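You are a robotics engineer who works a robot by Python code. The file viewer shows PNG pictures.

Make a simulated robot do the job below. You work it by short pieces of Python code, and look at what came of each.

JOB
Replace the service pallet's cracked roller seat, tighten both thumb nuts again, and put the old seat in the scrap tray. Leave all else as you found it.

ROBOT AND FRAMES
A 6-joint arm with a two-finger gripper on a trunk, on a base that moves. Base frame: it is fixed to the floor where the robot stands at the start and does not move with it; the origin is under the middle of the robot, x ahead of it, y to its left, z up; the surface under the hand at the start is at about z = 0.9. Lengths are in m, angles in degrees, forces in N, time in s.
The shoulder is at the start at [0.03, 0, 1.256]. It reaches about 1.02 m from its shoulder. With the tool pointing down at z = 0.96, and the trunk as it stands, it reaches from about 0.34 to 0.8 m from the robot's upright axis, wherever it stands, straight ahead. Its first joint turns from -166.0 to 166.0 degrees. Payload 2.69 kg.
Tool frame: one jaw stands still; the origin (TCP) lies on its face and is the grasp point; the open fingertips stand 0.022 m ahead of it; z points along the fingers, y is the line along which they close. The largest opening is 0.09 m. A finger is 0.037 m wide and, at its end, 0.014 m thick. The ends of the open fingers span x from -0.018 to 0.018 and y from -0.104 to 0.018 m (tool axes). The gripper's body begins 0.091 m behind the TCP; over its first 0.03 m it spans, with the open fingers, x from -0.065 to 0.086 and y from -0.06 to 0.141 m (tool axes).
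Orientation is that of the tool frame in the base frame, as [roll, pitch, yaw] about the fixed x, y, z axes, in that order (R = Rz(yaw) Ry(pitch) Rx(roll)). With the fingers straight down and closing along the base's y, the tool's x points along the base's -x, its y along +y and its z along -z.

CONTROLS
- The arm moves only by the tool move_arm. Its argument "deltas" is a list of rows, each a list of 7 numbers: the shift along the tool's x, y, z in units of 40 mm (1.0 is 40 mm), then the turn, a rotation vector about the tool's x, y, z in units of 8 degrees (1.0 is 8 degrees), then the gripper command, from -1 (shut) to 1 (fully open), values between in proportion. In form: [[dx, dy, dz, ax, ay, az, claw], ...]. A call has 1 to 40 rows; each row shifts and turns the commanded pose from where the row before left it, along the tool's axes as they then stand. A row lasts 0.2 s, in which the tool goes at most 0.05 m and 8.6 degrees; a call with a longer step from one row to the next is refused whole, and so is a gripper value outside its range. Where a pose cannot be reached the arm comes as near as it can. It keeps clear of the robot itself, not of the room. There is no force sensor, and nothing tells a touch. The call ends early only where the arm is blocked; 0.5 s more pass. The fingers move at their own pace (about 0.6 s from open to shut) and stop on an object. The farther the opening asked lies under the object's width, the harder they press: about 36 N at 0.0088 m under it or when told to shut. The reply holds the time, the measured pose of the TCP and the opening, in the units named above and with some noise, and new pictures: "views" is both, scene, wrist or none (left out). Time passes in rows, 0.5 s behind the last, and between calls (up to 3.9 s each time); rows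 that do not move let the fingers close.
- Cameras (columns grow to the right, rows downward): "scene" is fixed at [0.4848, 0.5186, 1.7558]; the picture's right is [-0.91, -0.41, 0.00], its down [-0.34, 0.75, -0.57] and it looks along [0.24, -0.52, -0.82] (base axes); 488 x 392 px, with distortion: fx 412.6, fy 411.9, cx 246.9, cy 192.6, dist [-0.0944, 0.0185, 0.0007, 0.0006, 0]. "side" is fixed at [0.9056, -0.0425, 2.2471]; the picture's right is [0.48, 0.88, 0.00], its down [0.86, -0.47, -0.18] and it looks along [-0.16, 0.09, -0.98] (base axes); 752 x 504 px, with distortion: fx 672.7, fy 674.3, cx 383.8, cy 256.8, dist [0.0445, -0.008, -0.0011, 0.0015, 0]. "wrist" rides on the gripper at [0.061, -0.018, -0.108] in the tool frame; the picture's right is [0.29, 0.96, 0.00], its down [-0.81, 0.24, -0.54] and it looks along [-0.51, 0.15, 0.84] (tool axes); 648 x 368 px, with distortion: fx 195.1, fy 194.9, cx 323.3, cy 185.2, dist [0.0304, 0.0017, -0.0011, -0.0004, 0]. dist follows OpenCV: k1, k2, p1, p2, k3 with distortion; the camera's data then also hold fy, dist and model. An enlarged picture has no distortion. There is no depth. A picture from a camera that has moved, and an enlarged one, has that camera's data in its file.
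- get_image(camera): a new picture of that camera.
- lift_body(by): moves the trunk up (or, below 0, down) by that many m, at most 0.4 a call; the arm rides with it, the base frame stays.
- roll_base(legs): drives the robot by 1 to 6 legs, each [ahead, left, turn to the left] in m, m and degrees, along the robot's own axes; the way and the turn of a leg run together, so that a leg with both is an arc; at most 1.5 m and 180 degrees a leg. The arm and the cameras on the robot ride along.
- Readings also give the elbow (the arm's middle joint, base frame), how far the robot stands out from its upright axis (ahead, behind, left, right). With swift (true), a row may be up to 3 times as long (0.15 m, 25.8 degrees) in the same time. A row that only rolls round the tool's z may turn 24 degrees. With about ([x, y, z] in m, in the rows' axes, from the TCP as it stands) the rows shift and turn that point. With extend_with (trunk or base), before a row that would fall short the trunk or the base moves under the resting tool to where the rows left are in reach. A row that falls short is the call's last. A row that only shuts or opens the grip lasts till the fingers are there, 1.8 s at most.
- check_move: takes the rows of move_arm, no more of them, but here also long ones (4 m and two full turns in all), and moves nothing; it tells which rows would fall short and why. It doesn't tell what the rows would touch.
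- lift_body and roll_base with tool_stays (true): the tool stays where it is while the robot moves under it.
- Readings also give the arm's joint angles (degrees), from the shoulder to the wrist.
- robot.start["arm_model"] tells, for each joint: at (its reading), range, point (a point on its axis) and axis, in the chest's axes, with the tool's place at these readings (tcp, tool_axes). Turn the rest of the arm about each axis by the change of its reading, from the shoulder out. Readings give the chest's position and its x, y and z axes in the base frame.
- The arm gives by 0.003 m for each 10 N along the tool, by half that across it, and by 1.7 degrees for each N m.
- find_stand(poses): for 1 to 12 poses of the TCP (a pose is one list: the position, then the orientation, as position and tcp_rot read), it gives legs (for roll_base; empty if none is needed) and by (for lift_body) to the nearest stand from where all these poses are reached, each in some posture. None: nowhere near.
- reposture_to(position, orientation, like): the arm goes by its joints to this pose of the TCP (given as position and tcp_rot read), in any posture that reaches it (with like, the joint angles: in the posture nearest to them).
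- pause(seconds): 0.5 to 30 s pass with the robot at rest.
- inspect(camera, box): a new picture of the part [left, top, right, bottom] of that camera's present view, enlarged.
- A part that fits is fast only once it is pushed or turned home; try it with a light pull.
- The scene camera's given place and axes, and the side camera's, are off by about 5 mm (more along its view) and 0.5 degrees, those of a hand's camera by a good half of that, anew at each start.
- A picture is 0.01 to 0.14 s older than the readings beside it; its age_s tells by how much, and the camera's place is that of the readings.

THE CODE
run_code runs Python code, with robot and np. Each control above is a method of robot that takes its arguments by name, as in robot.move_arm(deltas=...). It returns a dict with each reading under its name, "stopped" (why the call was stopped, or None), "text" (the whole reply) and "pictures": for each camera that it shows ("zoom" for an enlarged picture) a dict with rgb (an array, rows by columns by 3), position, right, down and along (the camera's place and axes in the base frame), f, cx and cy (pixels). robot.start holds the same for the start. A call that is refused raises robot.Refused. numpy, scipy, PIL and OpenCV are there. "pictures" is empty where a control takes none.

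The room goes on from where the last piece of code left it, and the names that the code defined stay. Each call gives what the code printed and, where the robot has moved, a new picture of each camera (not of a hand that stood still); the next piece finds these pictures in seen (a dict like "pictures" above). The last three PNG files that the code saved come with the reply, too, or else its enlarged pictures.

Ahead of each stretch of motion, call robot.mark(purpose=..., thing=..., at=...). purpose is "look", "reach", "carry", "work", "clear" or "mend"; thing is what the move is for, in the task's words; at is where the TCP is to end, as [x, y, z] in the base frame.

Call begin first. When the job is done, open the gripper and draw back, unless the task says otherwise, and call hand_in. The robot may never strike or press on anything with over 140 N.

Request:
begin()

```text
The code runs in /workdir/runs/start0.
time_s: 0.0
position: [0.4663, -0.2117, 1.1766]
tcp_rot: [179.9, -0.1, -179.9]
finger_gap: 0.09
joint angles: [25.9, 19.1, 0.0, 111.1, 0.0, 49.8, -26.0]
elbow: [0.1844, -0.0736, 1.6264]
trunk travel left (down, up): [-0.325, 0.215]
robot x, y, heading: [0.0022, -0.0049, 0.1]
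stands out: [0.545, 0.27, 0.27, 0.319]
chest position: [0.0033, -0.0014, 1.2554]
chest axes: [[1.0, 0.0, -0.0024], [0.0, 1.0, 0.001], [0.0024, -0.001, 1.0]]
at 0 s; pictures: scene, wrist, side
```

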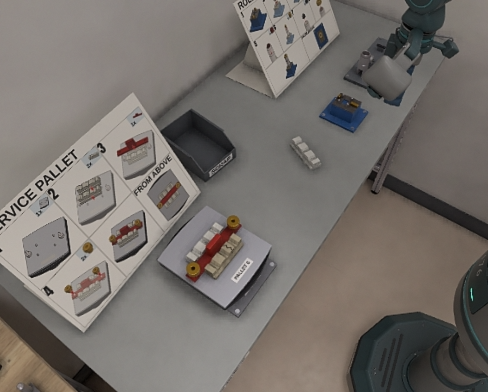

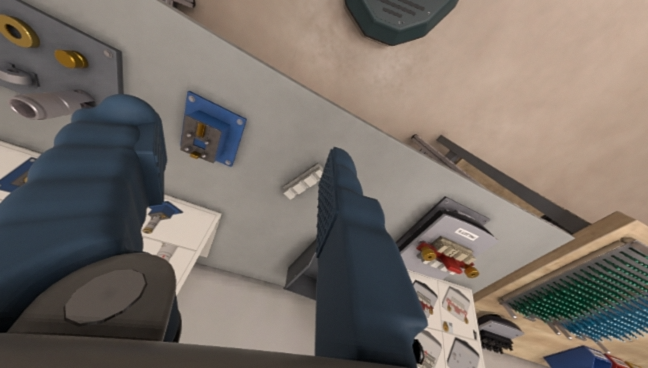

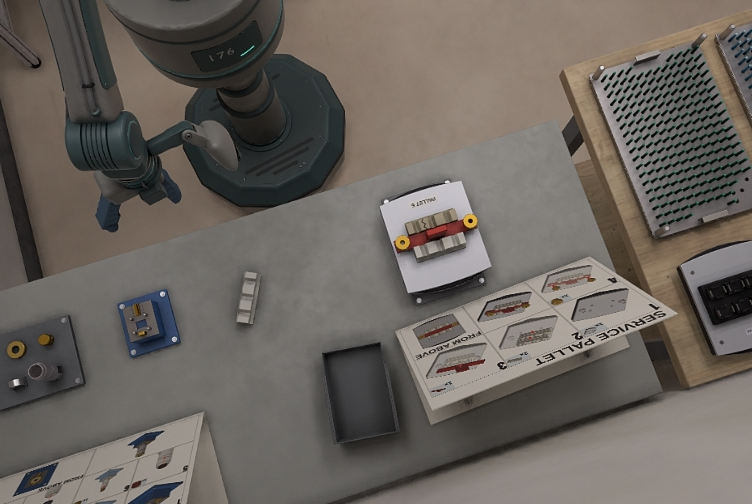

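```python
print(robot.start.keys())
for k,v in robot.start.items():
    if k!='pictures': print(k, v)
r1=robot.inspect(camera='scene', box=[0,85,210,335])
r2=robot.inspect(camera='scene', box=[150,195,290,325])
r3=robot.inspect(camera='side', box=[370,170,510,310])
for r in (r1,r2,r3):
    print(r['text']); print({k:(v if k!='rgb' else v.shape) for k,v in r['pictures']['zoom'].items()})
```

```text
dict_keys(['stopped', 'text', 'time_s', 'position', 'tcp_rot', 'finger_gap', 'joint angles', 'elbow', 'trunk travel left (down, up)', 'robot x, y, heading', 'stands out', 'chest position', 'chest axes', 'pictures', 'arm_model'])
stopped None
text time_s: 0.0
position: [0.4663, -0.2117, 1.1766]
tcp_rot: [179.9, -0.1, -179.9]
finger_gap: 0.09
joint angles: [25.9, 19.1, 0.0, 111.1, 0.0, 49.8, -26.0]
elbow: [0.1844, -0.0736, 1.6264]
trunk travel left (down, up): [-0.325, 0.215]
robot x, y, heading: [0.0022, -0.0049, 0.1]
stands out: [0.545, 0.27, 0.27, 0.319]
chest position: [0.0033, -0.0014, 1.2554]
chest axes: [[1.0, 0.0, -0.0024], [0.0, 1.0, 0.001], [0.0024, -0.001, 1.0]]
time_s 0.0
position [0.4663, -0.2117, 1.1766]
tcp_rot [179.9, -0.1, -179.9]
finger_gap 0.09
joint angles [25.9, 19.1, 0.0, 111.1, 0.0, 49.8, -26.0]
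elbow [0.1844, -0.0736, 1.6264]
trunk travel left (down, up) [-0.325, 0.215]
robot x, y, heading [0.0022, -0.0049, 0.1]
stands out [0.545, 0.27, 0.27, 0.319]
chest position [0.0033, -0.0014, 1.2554]
chest axes [[1.0, 0.0, -0.0024], [0.0, 1.0, 0.001], [0.0024, -0.001, 1.0]]
arm_model {'at': [25.95, 19.1, 0.0, 111.07, 0.04, 49.75, -25.98], 'range': [[-164.0, 164.0], [-84.0, 118.0], [0.0, 0.0], [2.0, 147.0], [-164.0, 164.0], [-115.0, 115.0], [-172.0, 172.0]], 'point': [[0.0273, 0.0011, -0.1724], [0.0269, 0.0013, 0.0007], [0.0624, -0.016, 0.1158], [0.1789, -0.0728, 0.3715], [0.2843, -0.124, 0.3248], [0.4596, -0.2093, 0.1611], [0.4599, -0.2094, 0.0911]], 'axis': [[0.0024, -0.001, -1.0], [0.4376, 0.8992, 0.0002], [0.0, 0.0, 0.0], [0.4376, 0.8992, 0.0002], [0.6887, -0.335, -0.643], [0.438, 0.899, 0.0007], [0.0039, -0.0012, -1.0]], 'slides': [False, False, False, False, False, False, False], 'tcp': [0.4606, -0.2096, -0.0769], 'tool_axes': [[-1.0, -0.0001, -0.0039], [-0.0001, 1.0, -0.0012], [0.0039, -0.0012, -1.0]]}
1.50 times; it has an f, cx and cy of its own
{'position': array([0.4848, 0.5186, 1.7558]), 'right': array([-0.9116, -0.411 ,  0.    ]), 'down': array([-0.3363,  0.7459, -0.5749]), 'along': array([ 0.2363, -0.5241, -0.8182]), 'f': 617.6, 'cx': 396.0, 'cy': 168.4, 'age_s': 0.092, 'rgb': (392, 488, 3)}
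2.96 times; it has an f, cx and cy of its own
{'position': array([0.4848, 0.5186, 1.7558]), 'right': array([-0.9116, -0.411 ,  0.    ]), 'down': array([-0.3363,  0.7459, -0.5749]), 'along': array([ 0.2363, -0.5241, -0.8182]), 'f': 1223.0, 'cx': 325.2, 'cy': -7.3, 'age_s': 0.092, 'rgb': (392, 488, 3)}
3.61 times; it has an f, cx and cy of its own
{'position': array([ 0.9056, -0.0425,  2.2471]), 'right': array([0.478 , 0.8783, 0.    ]), 'down': array([ 0.8636, -0.47  , -0.1823]), 'along': array([-0.1602,  0.0872, -0.9832]), 'f': 2426.6, 'cx': 173.7, 'cy': 311.8, 'age_s': 0.088, 'rgb': (503, 752, 3)}
at 0 s; pictures: 002_zoom.png, 003_zoom.png, 004_zoom.png
```

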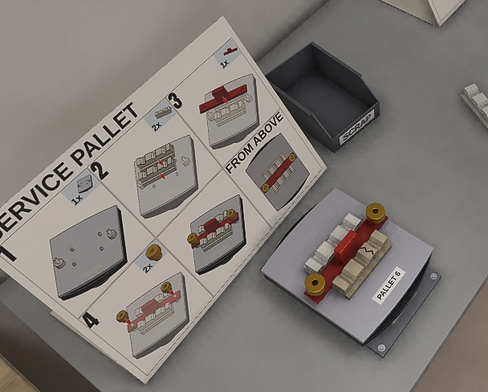

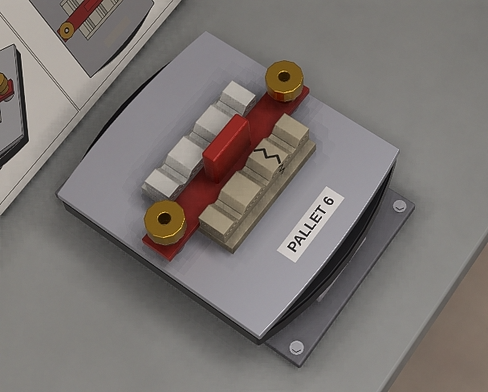

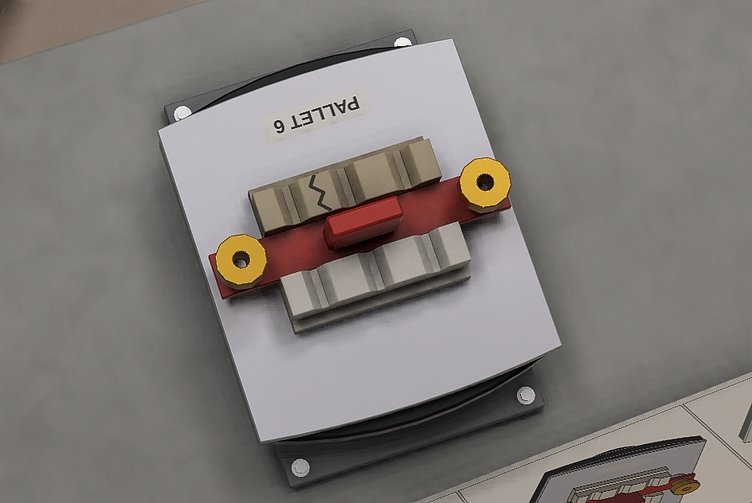

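```python
from PIL import Image
import cv2
def zoom(cam, box, name=None, up=1):
    r=robot.inspect(camera=cam, box=box); p=r['pictures']['zoom']
    if name:
        im=Image.fromarray(p['rgb'])
        if up!=1: im=im.resize((int(im.width*up),int(im.height*up)),Image.LANCZOS)
        im.save(name)
    return p
ps=[zoom('scene',b) for b in ([15,205,90,285],[60,160,135,235],[105,110,180,185],[55,250,130,325],[95,200,170,275],[130,155,205,230])]
a=np.vstack([np.hstack([p['rgb'] for p in ps[:3]]),np.hstack([p['rgb'] for p in ps[3:]])])
Image.fromarray(a).save('instr.png')
ps=[zoom('side',b) for b in ([410,300,530,390],[470,280,590,370],[520,255,640,345],[215,260,285,335])]
a=np.vstack([np.hstack([p['rgb'][:500] for p in ps[:2]]),np.hstack([p['rgb'][:500] for p in ps[2:]])])
Image.fromarray(a).save('instr2.png')
p=zoom('scene',[270,120,340,185],'new.png',2)
```

```text
at 0 s; pictures: instr.png, instr2.png, new.png
```

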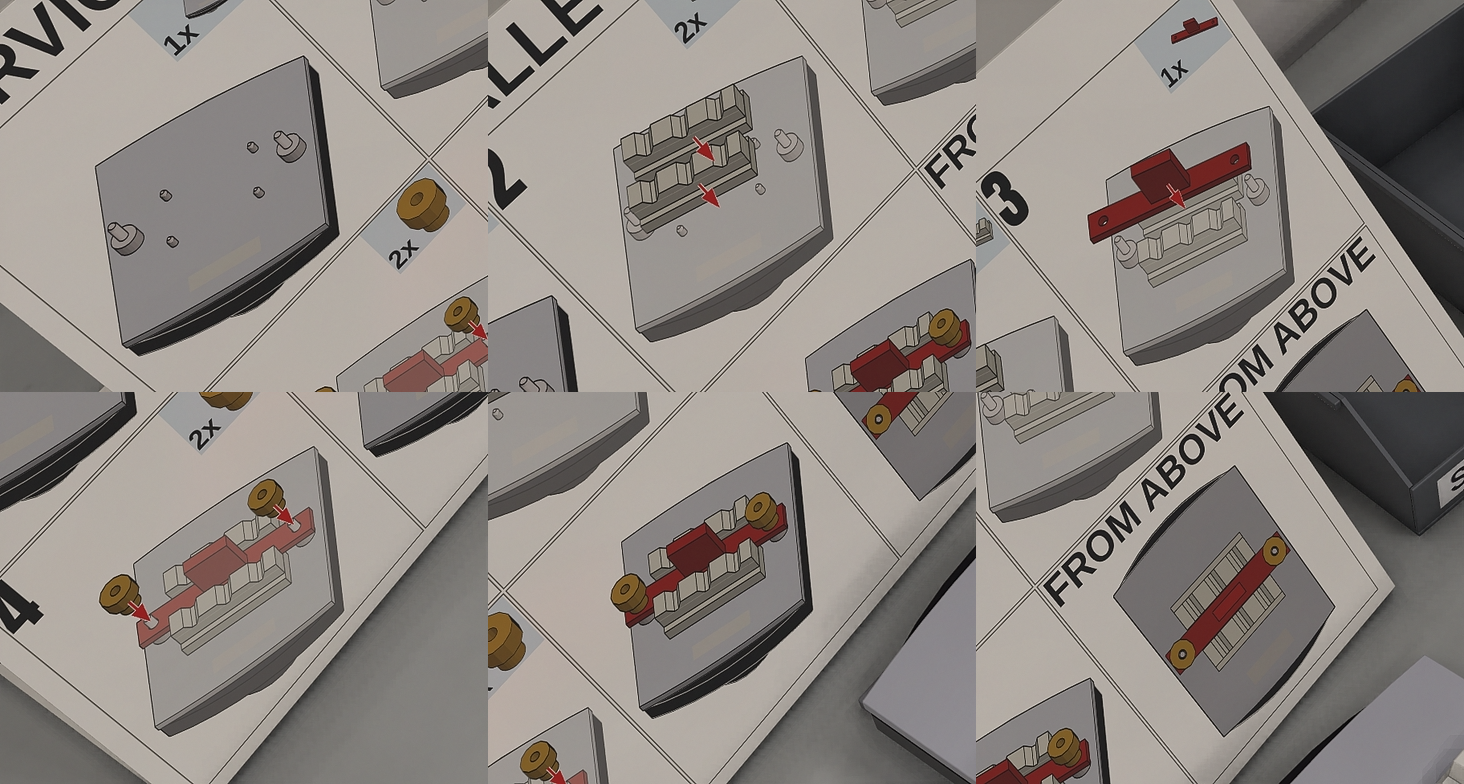

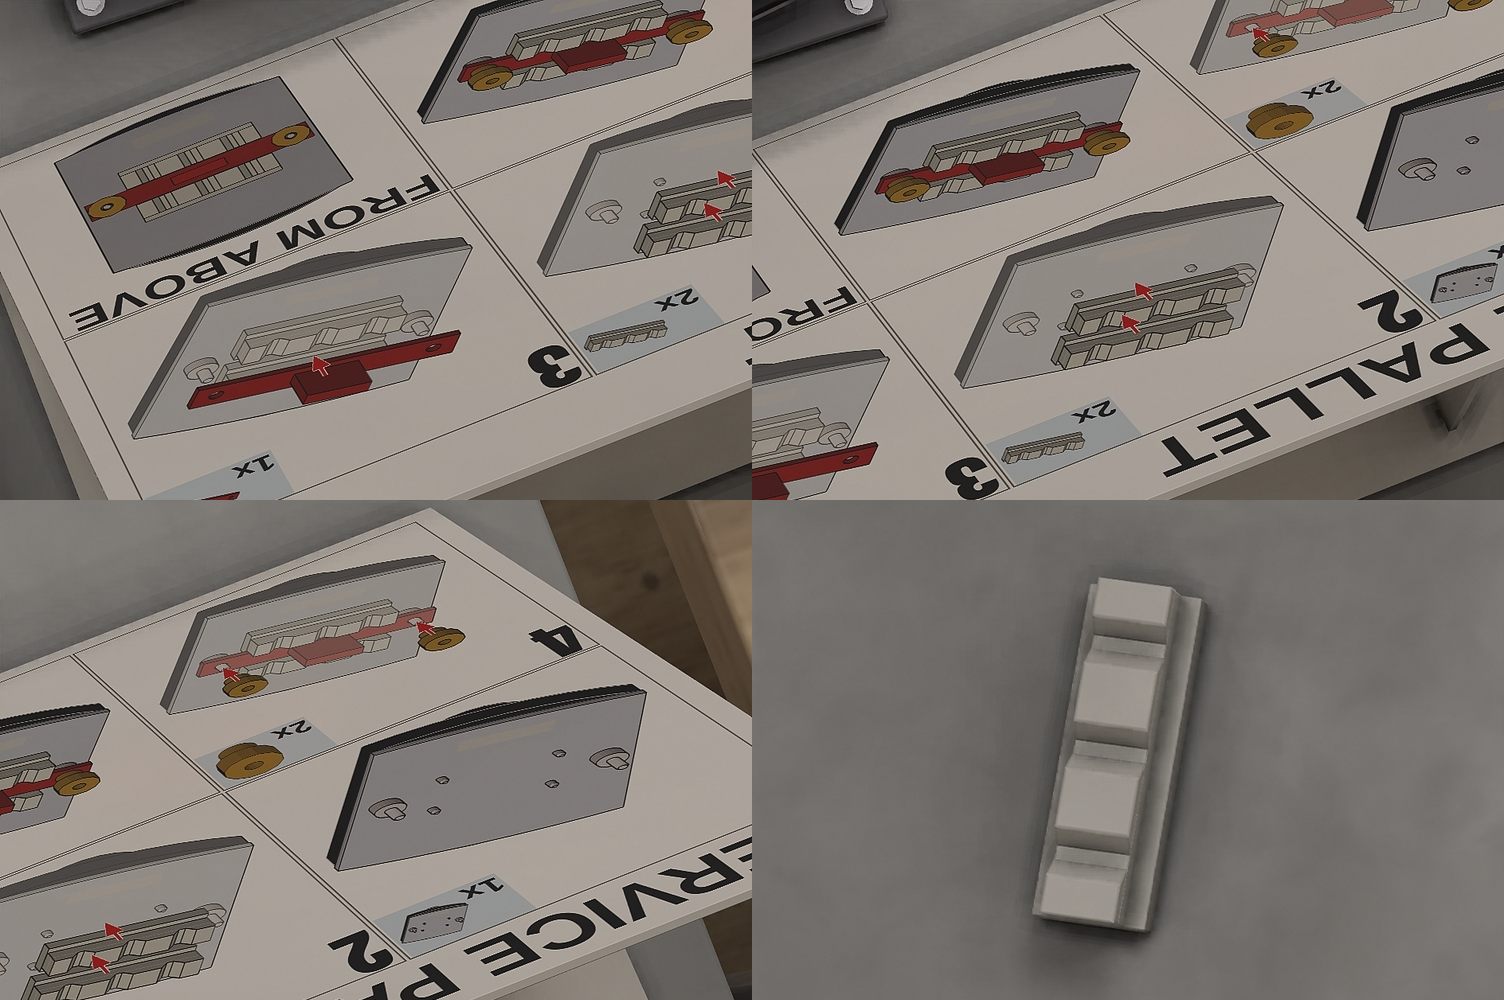

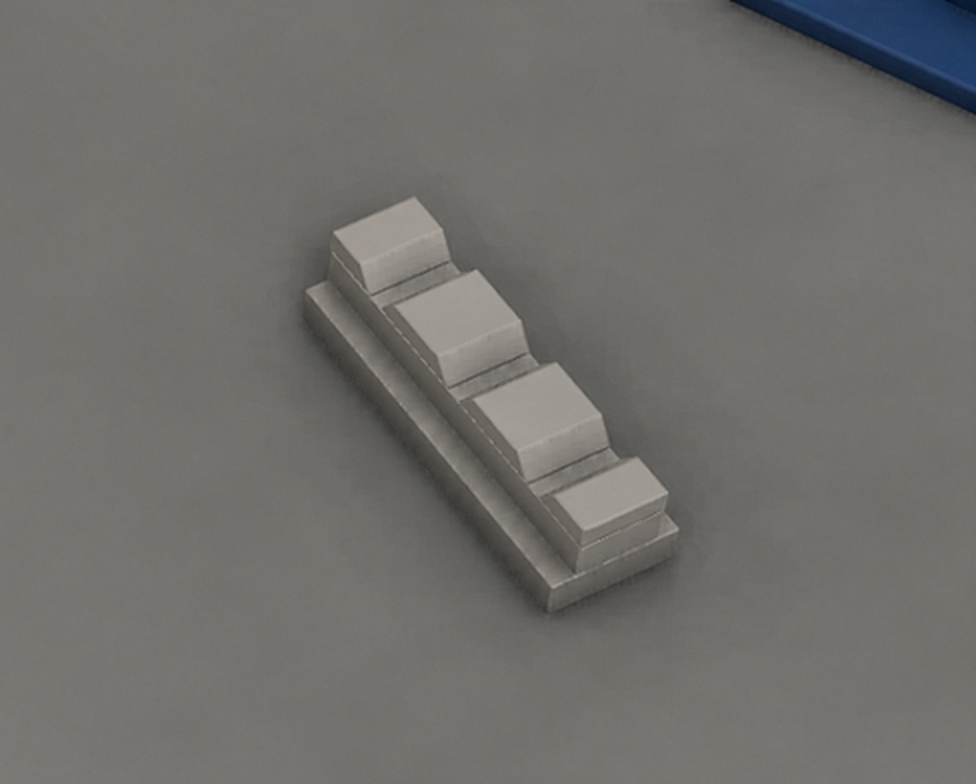

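```python
Z={}
Z['sc_p']=zoom('scene',[175,212,256,282],'sc_p.png',2.5)
Z['si_p']=zoom('side',[380,195,505,279],'si_p.png',2)
Z['wr_p']=zoom('wrist',[395,215,503,290],'wr_p.png',2)
for k,p in Z.items(): print(k,{a:(v if a!='rgb' else v.shape) for a,v in p.items()})
```

```text
sc_p {'position': array([0.4848, 0.5186, 1.7558]), 'right': array([-0.9116, -0.411 ,  0.    ]), 'down': array([-0.3363,  0.7459, -0.5749]), 'along': array([ 0.2363, -0.5241, -0.8182]), 'f': 2283.6, 'cx': 419.0, 'cy': -107.6, 'age_s': 0.092, 'rgb': (392, 488, 3)}
si_p {'position': array([ 0.9056, -0.0425,  2.2471]), 'right': array([0.478 , 0.8783, 0.    ]), 'down': array([ 0.8636, -0.47  , -0.1823]), 'along': array([-0.1602,  0.0872, -0.9832]), 'f': 4041.3, 'cx': 24.0, 'cy': 370.2, 'age_s': 0.088, 'rgb': (503, 752, 3)}
wr_p {'position': array([ 0.4055, -0.2305,  1.2833]), 'right': array([-0.2869,  0.958 ,  0.0021]), 'down': array([0.809 , 0.2411, 0.5361]), 'along': array([ 0.513 ,  0.1555, -0.8441]), 'f': 973.8, 'cx': -290.5, 'cy': -146.1, 'age_s': 0.083, 'rgb': (372, 648, 3)}
at 0 s; pictures: sc_p.png, si_p.png, wr_p.png
```

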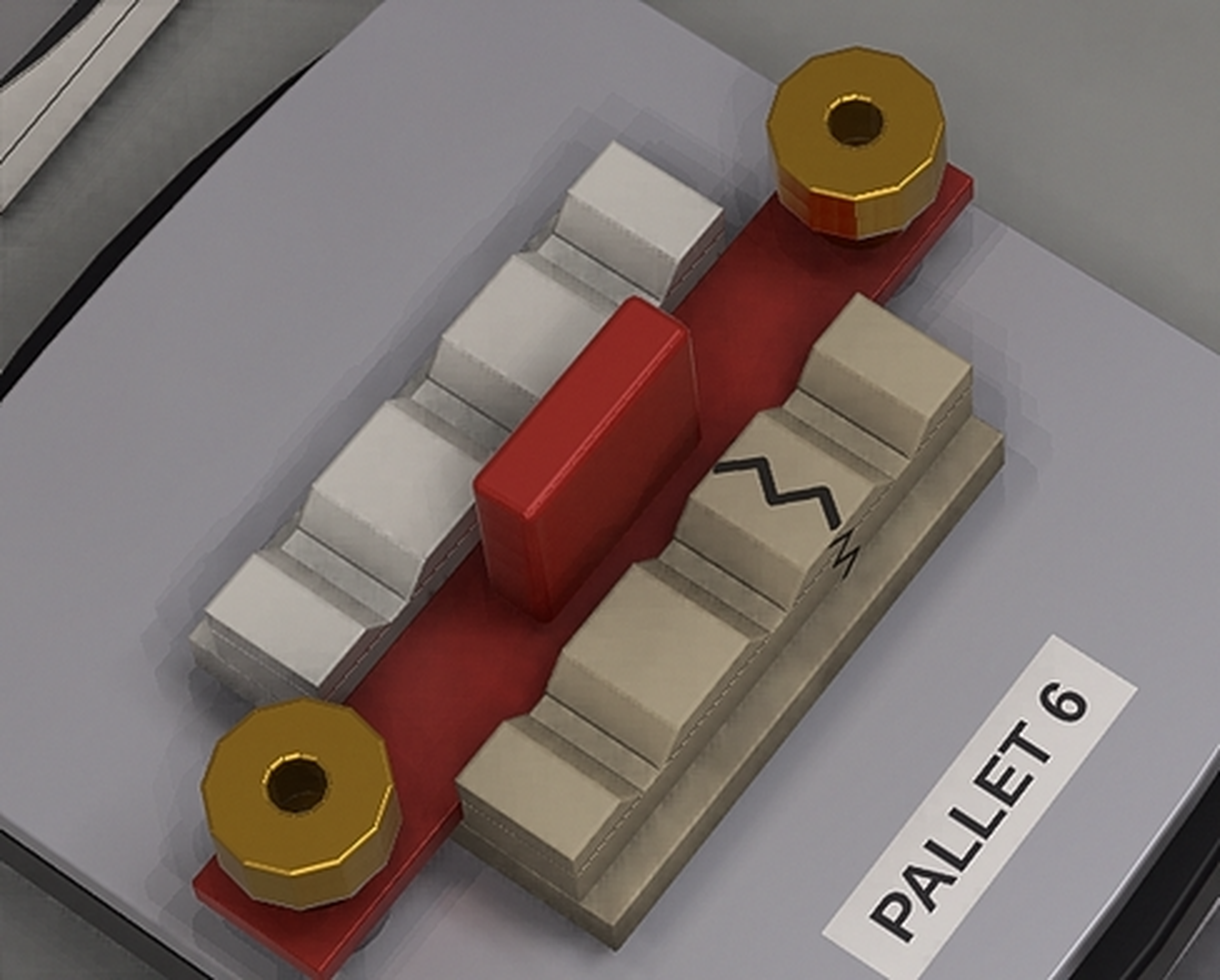

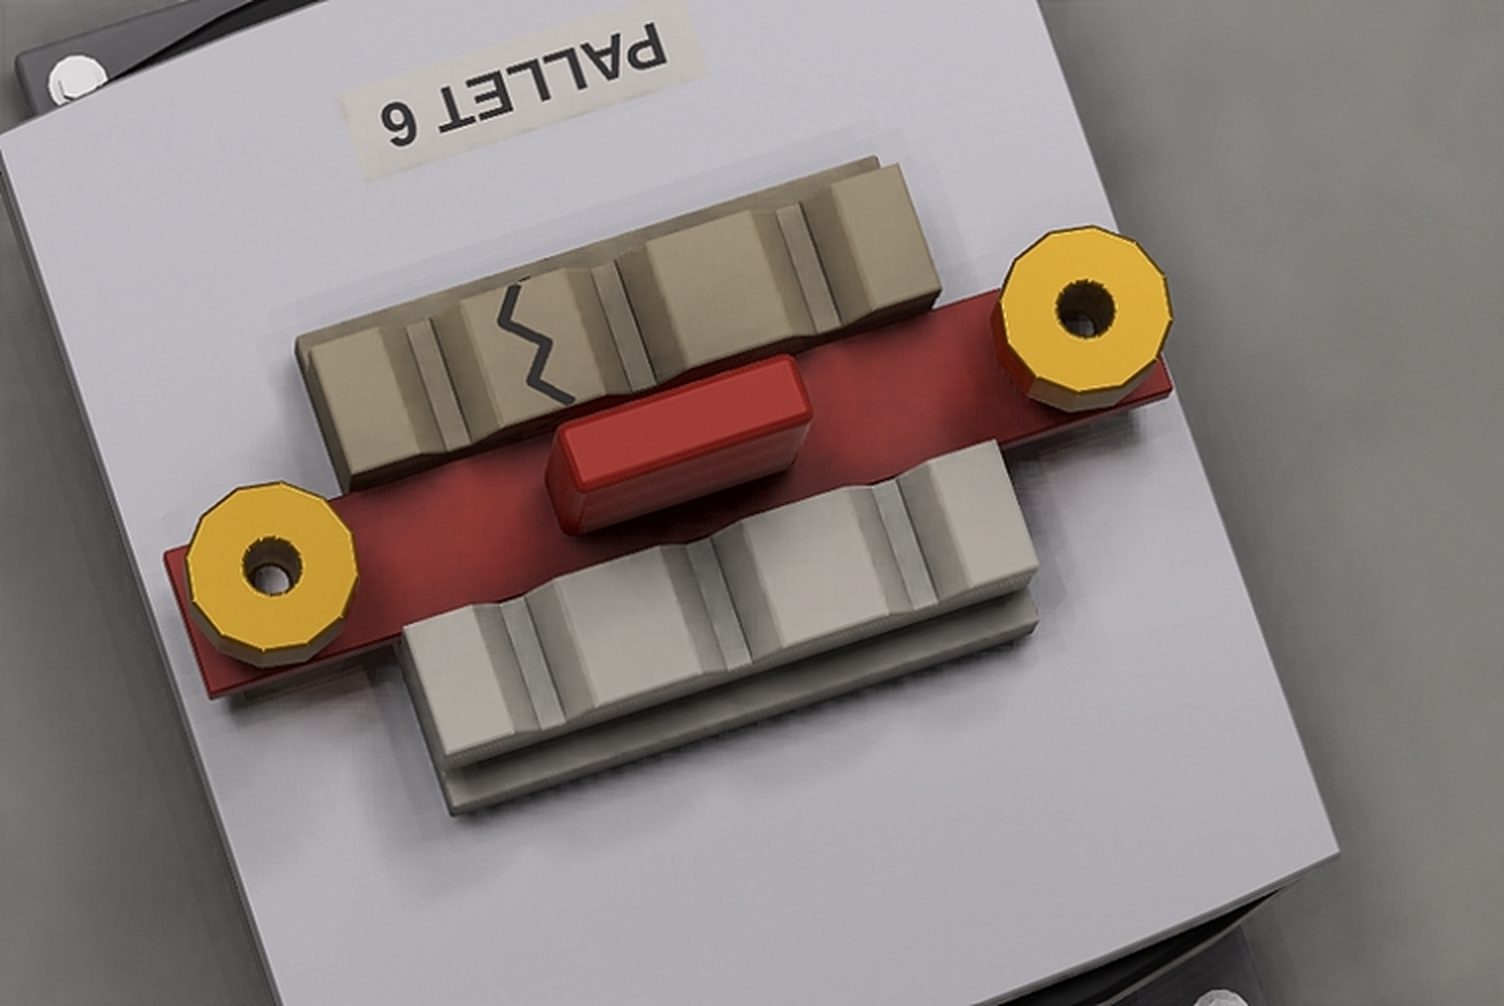

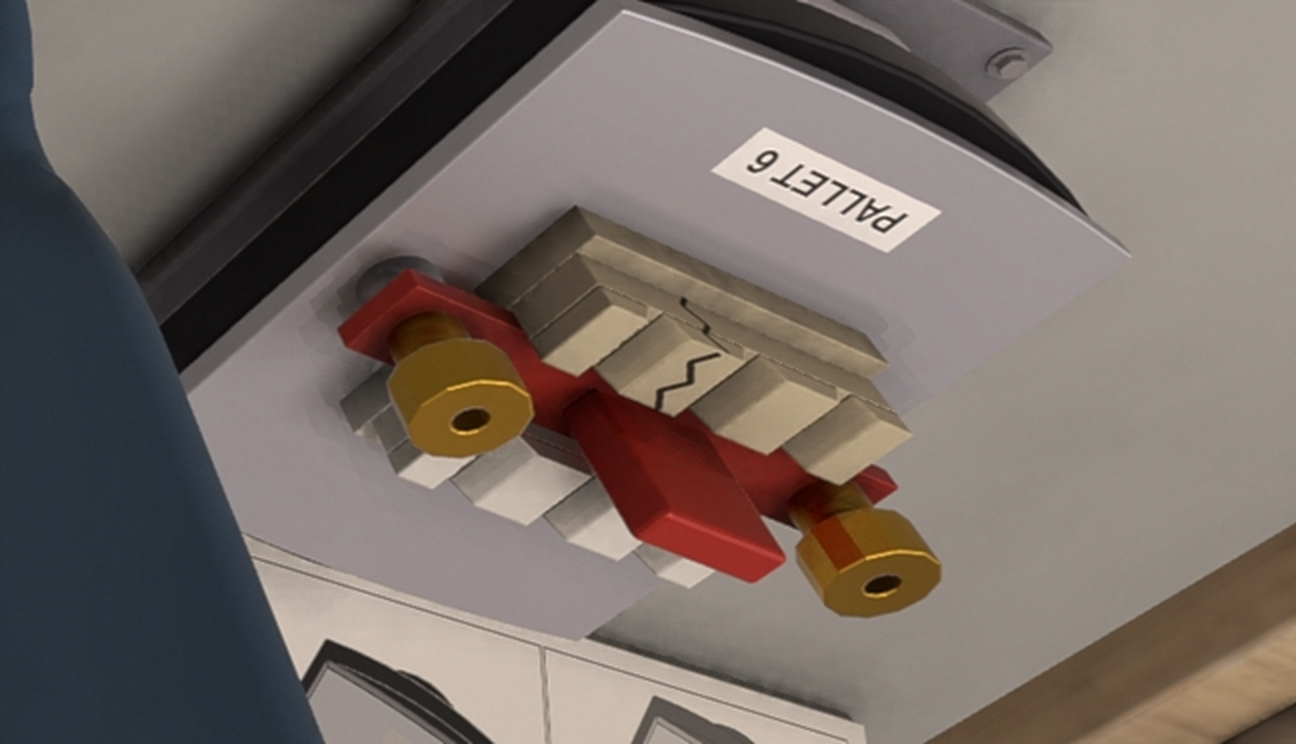

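```python
from scipy.spatial.transform import Rotation as Rot
from scipy.optimize import least_squares
np.set_printoptions(precision=4,suppress=True,linewidth=160)
def ray(p,uv,up=1):
    u=(uv[0]+.5)/up-.5; v=(uv[1]+.5)/up-.5
    d=np.array(p['along'])+np.array(p['right'])*(u-p['cx'])/p['f']+np.array(p['down'])*(v-p['cy'])/p['f']
    return np.array(p['position'],float), d/np.linalg.norm(d)
def tri(rays):
    A=np.zeros((3,3));b=np.zeros(3)
    for o,d in rays:
        M=np.eye(3)-np.outer(d,d);A+=M;b+=M@o
    x=np.linalg.solve(A,b)
    return x,[round(float(np.linalg.norm(np.cross(x-o,d)))*1000,1) for o,d in rays]
def onz(p,uv,z,up=1):
    o,d=ray(p,uv,up);return o+d*(z-o[2])/d[2]
def proj(p,X,up=1):
    X=np.atleast_2d(X)-p['position']
    z=X@p['along']
    uv=np.stack([p['cx']+p['f']*(X@p['right'])/z,p['cy']+p['f']*(X@p['down'])/z],1)
    return (uv+.5)*up-.5
obs0={
'nutA':[(856,122),(272,566),(470,420)],
'nutB':[(298,785),(1086,309),(882,585)],
'oA':[(971,368),(312,348),(601,288)],
'iA':[(857,293),(352,476),(541,358)],
'oB':[(573,858),(898,165),(911,433)],
'iB':[(455,779),(941,290),(843,484)],
'fl_oA':[(1004,436),(296,339),(599,235)],
'fl_oB':[(616,926),(877,156),(888,364)],
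'lab1':[(1138,688),(338,93),(765,127)],
'lab2':[(1053,634),(366,184),(712,171)],
'barA_far':[(945,163),(212,697),(339,331)],
'barA_near':[(973,181),(165,553),(414,285)],
'barB_far':[(194,881),(1171,391),None],
'w_oA':[(614,141),(449,755),None],
'w_iA':[(723,210),(404,627),None],
'w_oB':[(204,612),(1038,568),None],
'w_iB':[(317,686),(996,440),None],
'h_nA':[(688,325),(563,428),(668,513)],
'h_nB':[(533,517),(793,357),(784,561)],
'h_fA':[(636,297),(582,487),(637,537)],
'h_fB':[(477,487),(812,416),(755,582)],
}
cams=[(Z['sc_p'],2.5),(Z['si_p'],2),(Z['wr_p'],2)]
for k,o in obs0.items():
    rs=[ray(c[0],uv,c[1]) for c,uv in zip(cams,o) if uv]
    print(k,*tri(rs),'  sc+si',*tri(rs[:2]))
```

```text
nutA [0.6977 0.1115 0.9953] [3.4, 4.1, 2.4]   sc+si [0.6971 0.1136 1.0024] [2.5, 2.5]
nutB [0.7234 0.2451 0.9954] [3.2, 4.4, 2.7]   sc+si [0.7222 0.2465 1.0035] [2.4, 2.4]
oA [0.6667 0.1356 0.9777] [4.2, 4.8, 3.0]   sc+si [0.6666 0.1381 0.9879] [2.5, 2.5]
iA [0.6883 0.1317 0.9808] [3.5, 3.9, 2.2]   sc+si [0.688  0.1336 0.9881] [2.5, 2.5]
oB [0.6858 0.2338 0.9811] [3.3, 4.2, 2.5]   sc+si [0.6852 0.2351 0.9892] [2.4, 2.4]
iB [0.707  0.2299 0.9816] [3.5, 3.9, 2.2]   sc+si [0.7064 0.2311 0.989 ] [2.5, 2.5]
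fl_oA [0.6609 0.1373 0.9652] [3.3, 3.5, 1.8]   sc+si [0.6609 0.1388 0.9716] [2.5, 2.5]
fl_oB [0.6798 0.2349 0.9649] [2.9, 4.1, 2.5]   sc+si [0.6791 0.2362 0.9729] [2.1, 2.1]
lab1 [0.6263 0.1642 0.9559] [3.3, 4.0, 2.2]   sc+si [0.6263 0.1659 0.9638] [2.4, 2.4]
lab2 [0.642  0.161  0.9559] [3.3, 3.8, 2.1]   sc+si [0.6419 0.1626 0.9631] [2.4, 2.4]
barA_far [0.7008 0.0951 0.9647] [7.0, 3.5, 5.7]   sc+si [0.6984 0.096  0.9599] [4.4, 4.4]
barA_near [0.6833 0.1003 0.9705] [3.2, 4.1, 2.5]   sc+si [0.6828 0.1025 0.9775] [2.4, 2.4]
barB_far [0.7367 0.2574 0.979 ] [2.2, 2.2]   sc+si [0.7367 0.2574 0.979 ] [2.2, 2.2]
w_oA [0.7345 0.125  0.9883] [2.1, 2.1]   sc+si [0.7345 0.125  0.9883] [2.1, 2.1]
w_iA [0.7133 0.1289 0.9882] [2.4, 2.4]   sc+si [0.7133 0.1289 0.9882] [2.4, 2.4]
w_oB [0.7531 0.2223 0.9883] [2.5, 2.5]   sc+si [0.7531 0.2223 0.9883] [2.5, 2.5]
w_iB [0.7318 0.2265 0.9893] [2.3, 2.3]   sc+si [0.7318 0.2265 0.9893] [2.3, 2.3]
h_nA [0.7021 0.1604 1.007 ] [3.4, 4.2, 2.6]   sc+si [0.7014 0.1624 1.0151] [2.2, 2.2]
h_nB [0.7093 0.1979 1.0068] [2.7, 4.1, 2.7]   sc+si [0.7083 0.1996 1.0141] [2.0, 2.0]
h_fA [0.7116 0.1589 1.0068] [3.1, 3.9, 2.4]   sc+si [0.7109 0.1606 1.0138] [2.3, 2.3]
h_fB [0.7188 0.1966 1.0064] [3.0, 3.8, 2.2]   sc+si [0.7181 0.198  1.013 ] [2.3, 2.3]
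at 0 s; pictures: none, as the robot has not moved
```

```python
Z['sc_g']=zoom('scene',[350,0,470,110],'sc_g.png',2)
Z['si_g']=zoom('side',[60,100,260,240],'si_g.png',2)
Z['wr_all']=zoom('wrist',[0,0,648,368],'wr_all.png',2)
for k in ('sc_g','si_g','wr_all'): print(k,{a:(v if a!='rgb' else v.shape) for a,v in Z[k].items()})
```

```text
sc_g {'position': array([0.4848, 0.5186, 1.7558]), 'right': array([-0.9116, -0.411 ,  0.    ]), 'down': array([-0.3363,  0.7459, -0.5749]), 'along': array([ 0.2363, -0.5241, -0.8182]), 'f': 1357.2, 'cx': -312.2, 'cy': 666.5, 'age_s': 0.092, 'rgb': (392, 488, 3)}
si_g {'position': array([ 0.9056, -0.0425,  2.2471]), 'right': array([0.478 , 0.8783, 0.    ]), 'down': array([ 0.8636, -0.47  , -0.1823]), 'along': array([-0.1602,  0.0872, -0.9832]), 'f': 2430.9, 'cx': 1179.6, 'cy': 562.8, 'age_s': 0.088, 'rgb': (503, 752, 3)}
wr_all {'position': array([ 0.4055, -0.2305,  1.2833]), 'right': array([-0.2869,  0.958 ,  0.0021]), 'down': array([0.809 , 0.2411, 0.5361]), 'along': array([ 0.513 ,  0.1555, -0.8441]), 'f': 202.4, 'cx': 322.9, 'cy': 186.6, 'age_s': 0.083, 'rgb': (372, 648, 3)}
at 0 s; pictures: sc_g.png, si_g.png, wr_all.png
```

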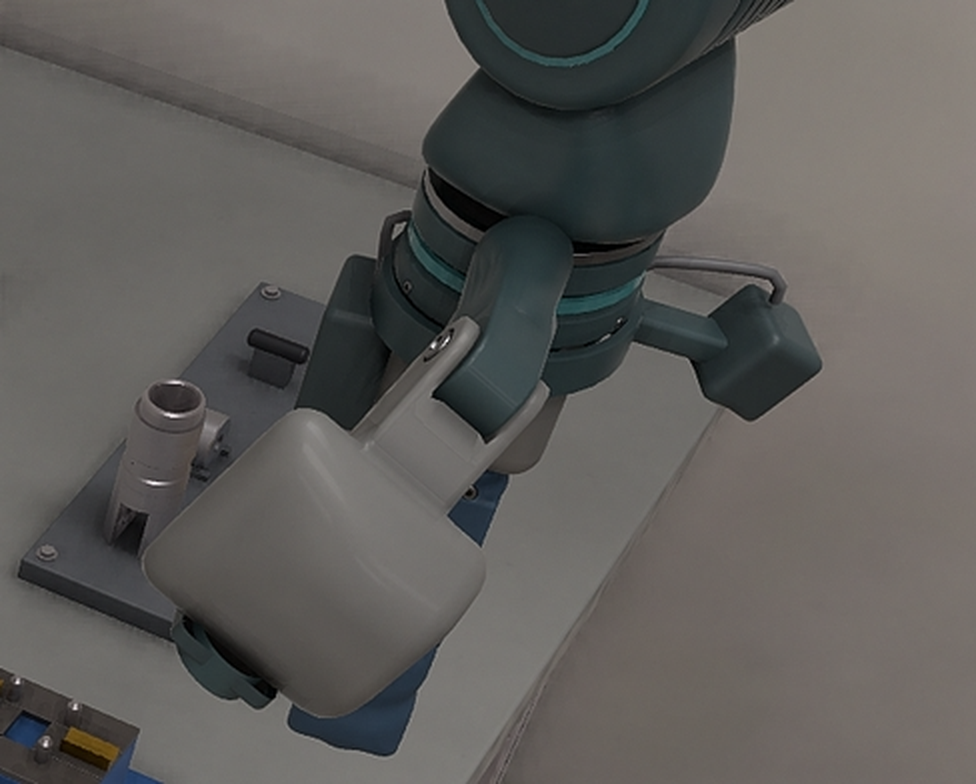

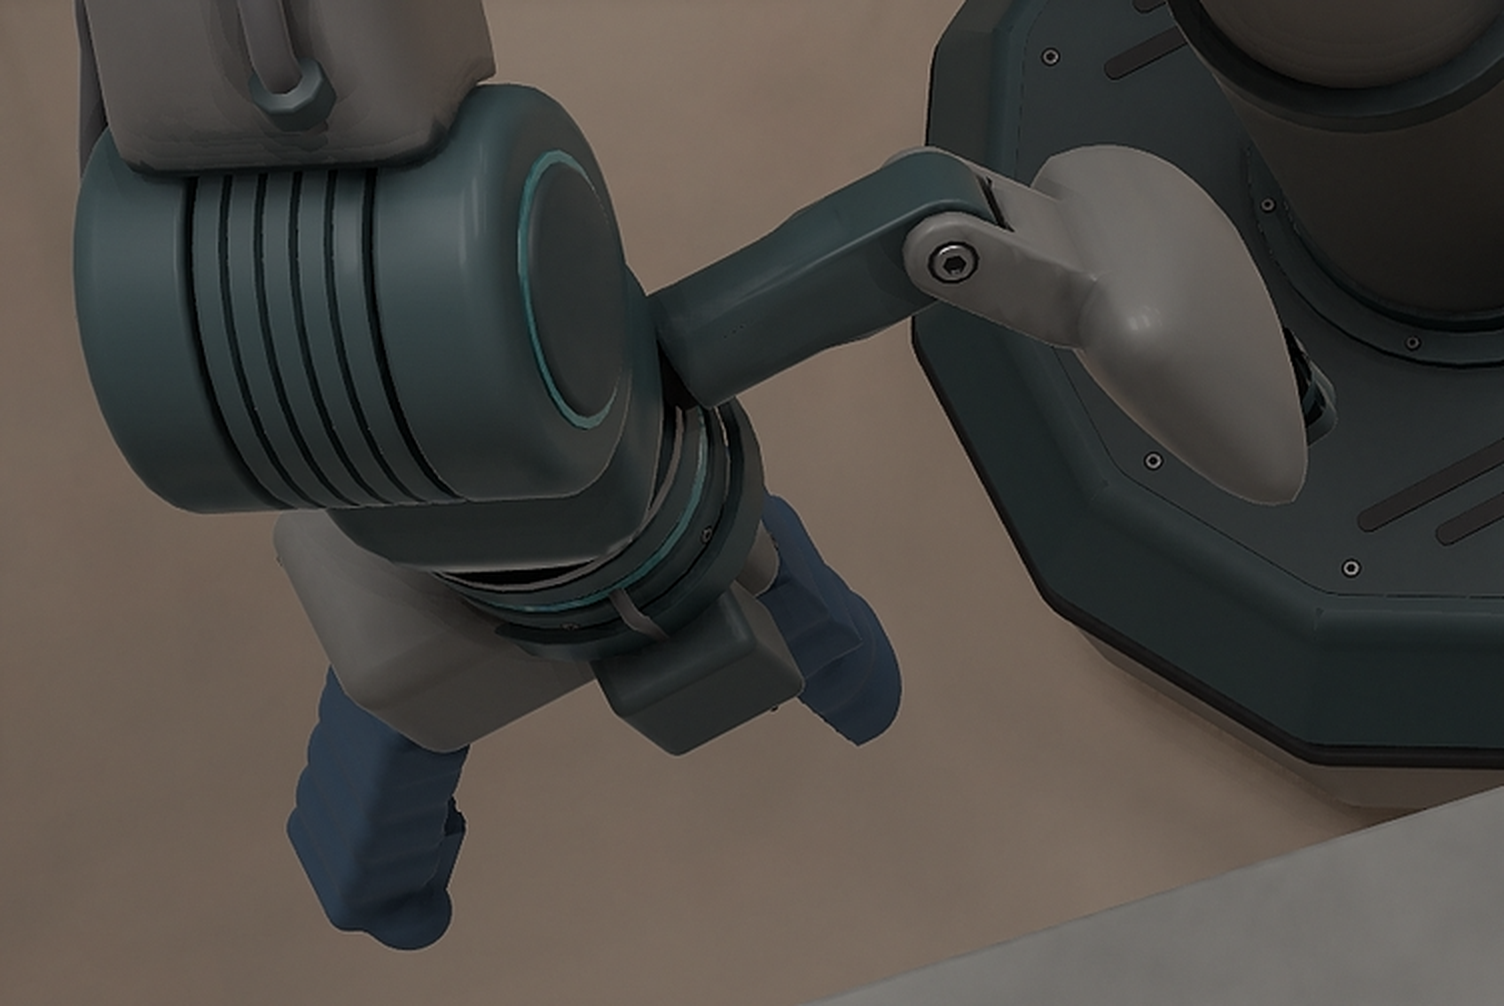

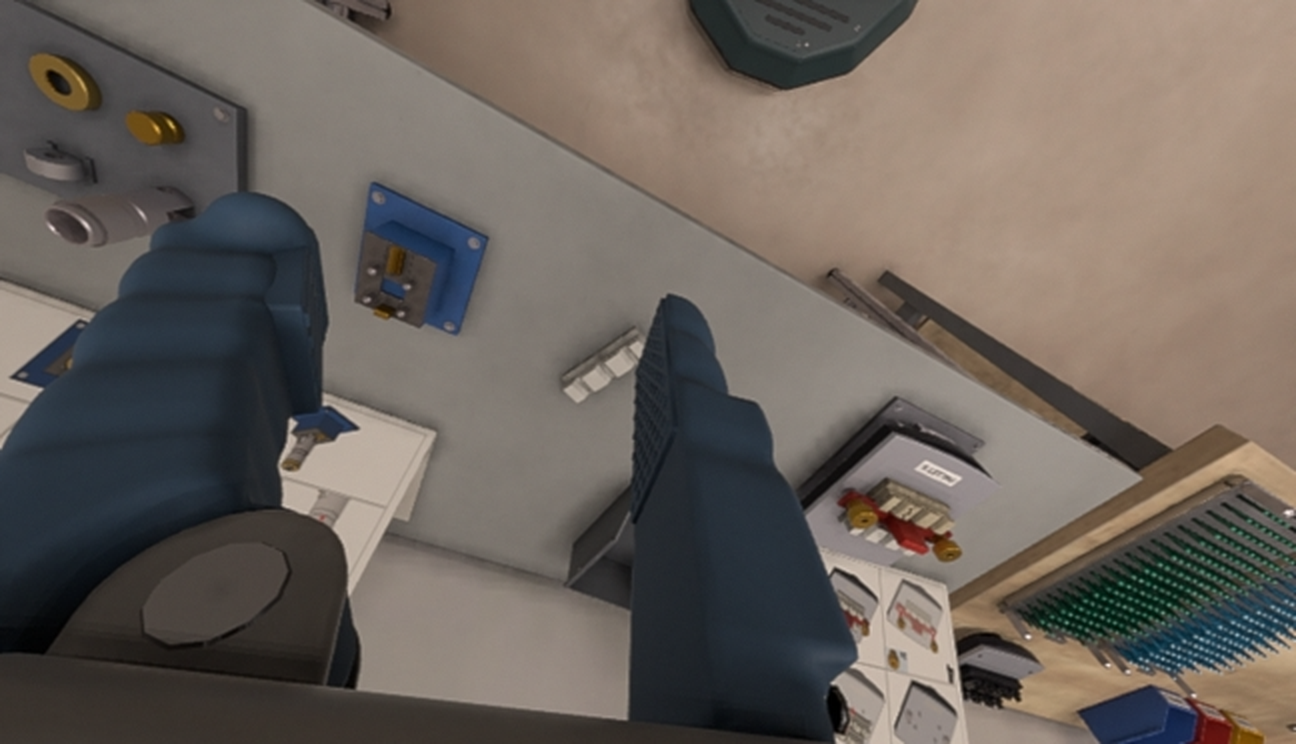

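```python
Z['sc_t']=zoom('scene',[120,70,380,240],'sc_t.png',3)
Z['si_t']=zoom('side',[100,240,450,470],'si_t.png',2)
Z['wr_t']=zoom('wrist',[165,80,345,210],'wr_t.png',2)
for k in ('sc_t','si_t','wr_t'): print(k,{a:(v if a!='rgb' else v.shape) for a,v in Z[k].items()})
```

```text
sc_t {'position': array([0.4848, 0.5186, 1.7558]), 'right': array([-0.9116, -0.411 ,  0.    ]), 'down': array([-0.3363,  0.7459, -0.5749]), 'along': array([ 0.2363, -0.5241, -0.8182]), 'f': 760.4, 'cx': 238.1, 'cy': 266.9, 'age_s': 0.092, 'rgb': (392, 488, 3)}
si_t {'position': array([ 0.9056, -0.0425,  2.2471]), 'right': array([0.478 , 0.8783, 0.    ]), 'down': array([ 0.8636, -0.47  , -0.1823]), 'along': array([-0.1602,  0.0872, -0.9832]), 'f': 1452.1, 'cx': 609.1, 'cy': 41.1, 'age_s': 0.088, 'rgb': (503, 752, 3)}
wr_t {'position': array([ 0.4055, -0.2305,  1.2833]), 'right': array([-0.2869,  0.958 ,  0.0021]), 'down': array([0.809 , 0.2411, 0.5361]), 'along': array([ 0.513 ,  0.1555, -0.8441]), 'f': 562.9, 'cx': 516.3, 'cy': 300.5, 'age_s': 0.083, 'rgb': (372, 648, 3)}
at 0 s; pictures: sc_t.png, si_t.png, wr_t.png
```

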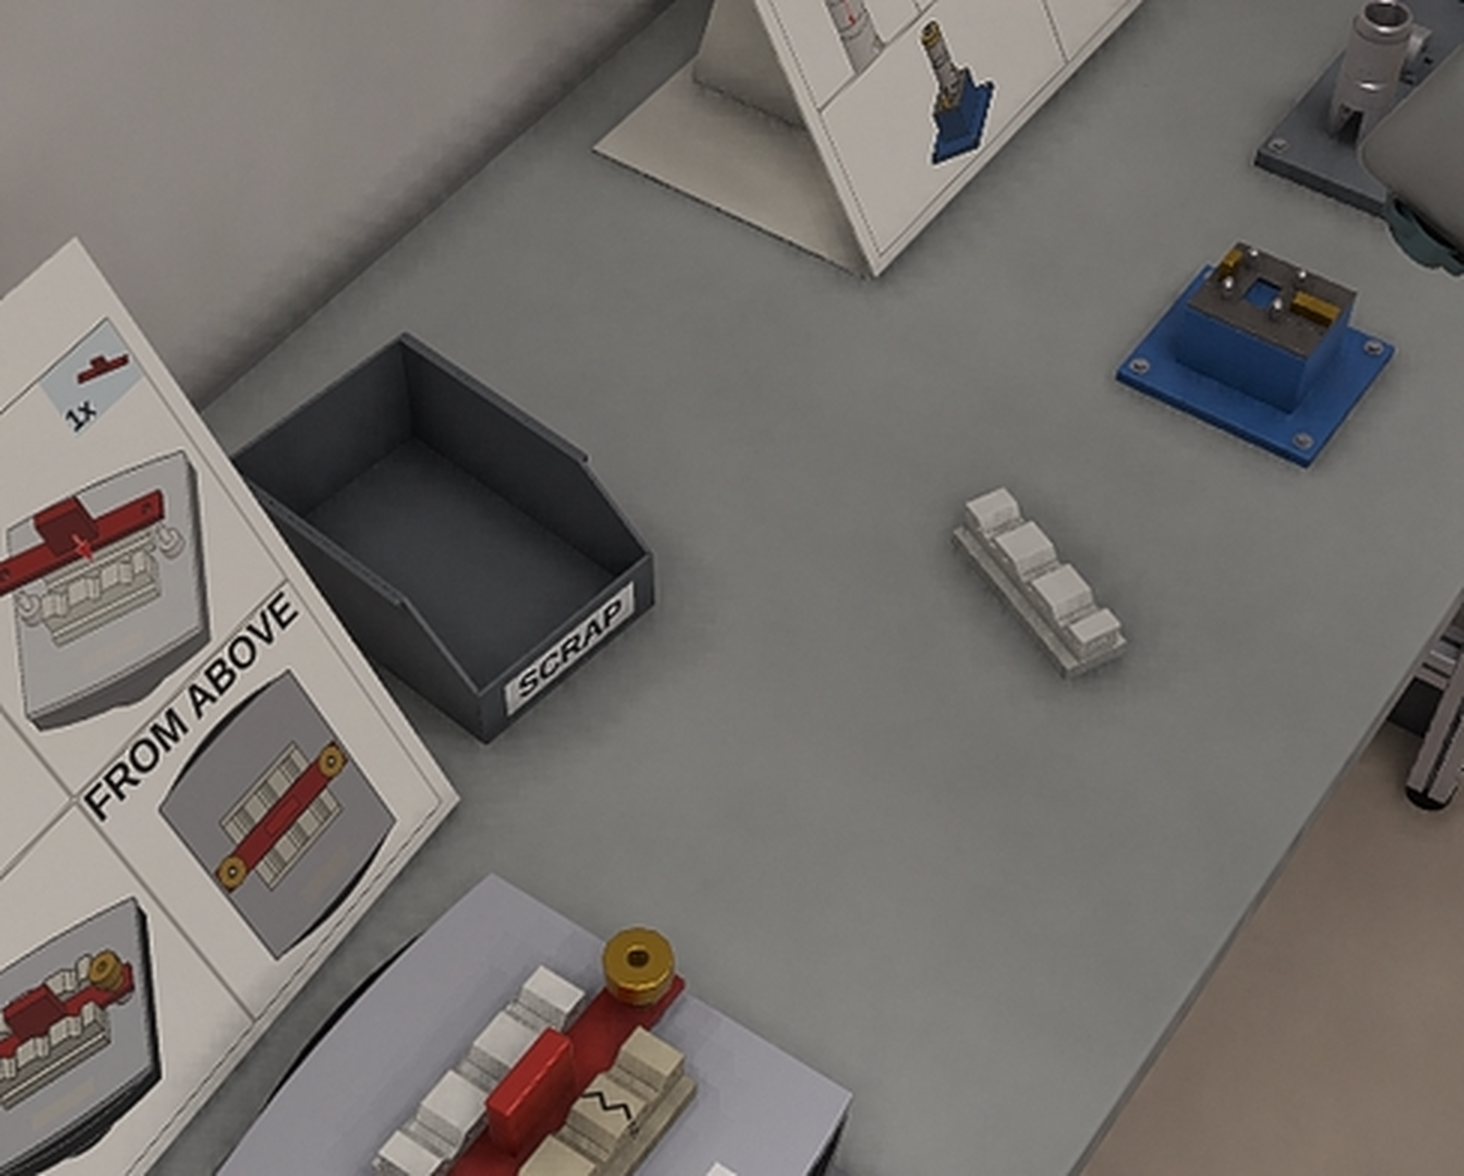

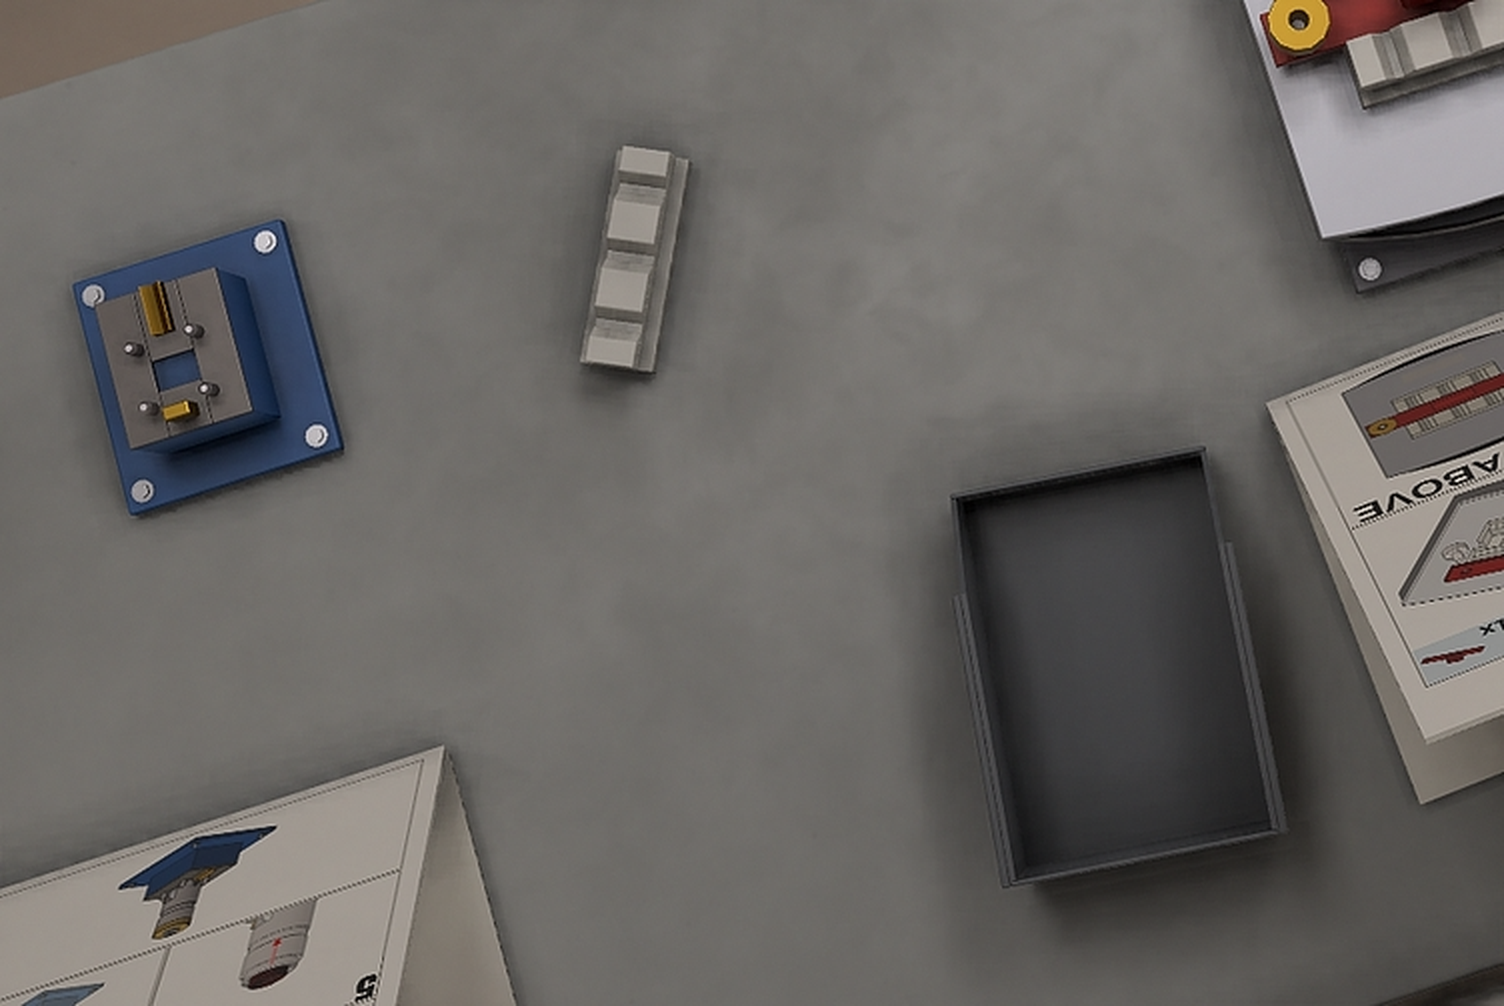

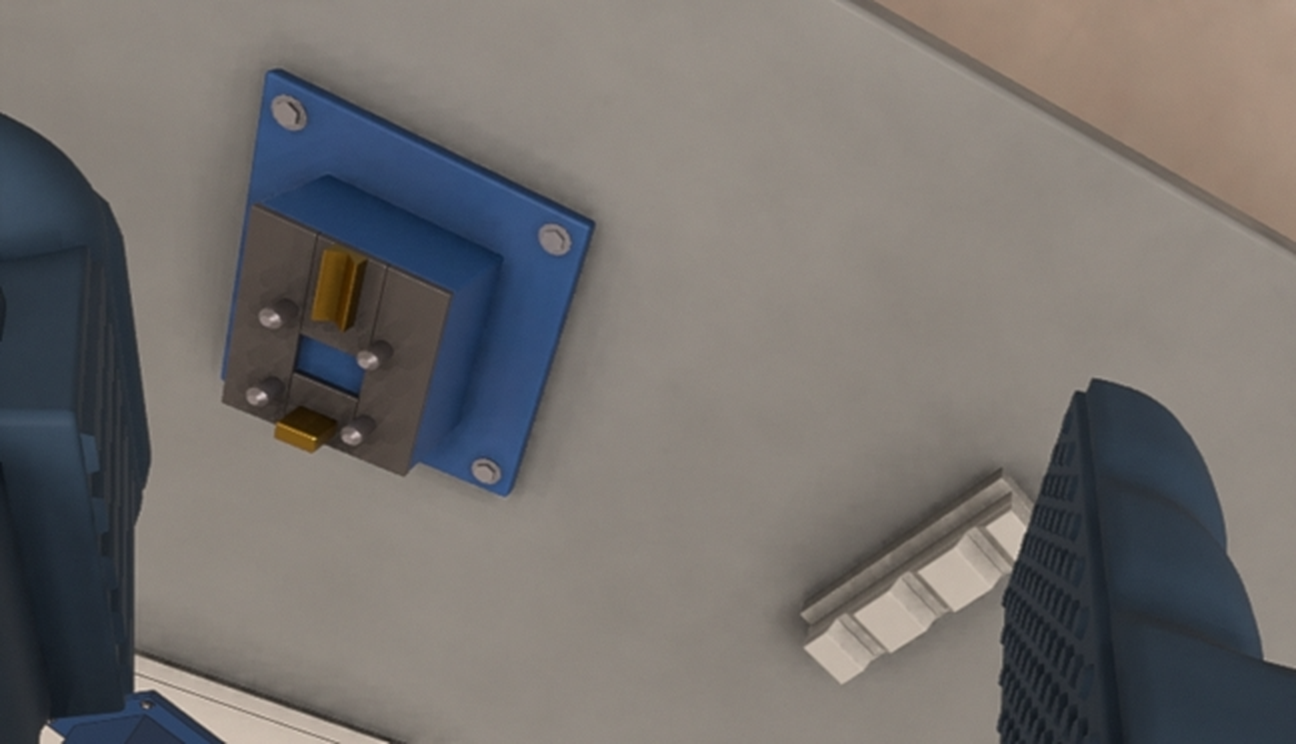

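```python
Z['sc_n']=zoom('scene',[270,120,340,185],'sc_n.png',2)
Z['si_n']=zoom('side',[215,260,285,335],'si_n.png',2)
Z['wr_n']=zoom('wrist',[260,150,350,210],'wr_n.png',2)
```

```text
at 0 s; pictures: sc_n.png, si_n.png, wr_n.png
```

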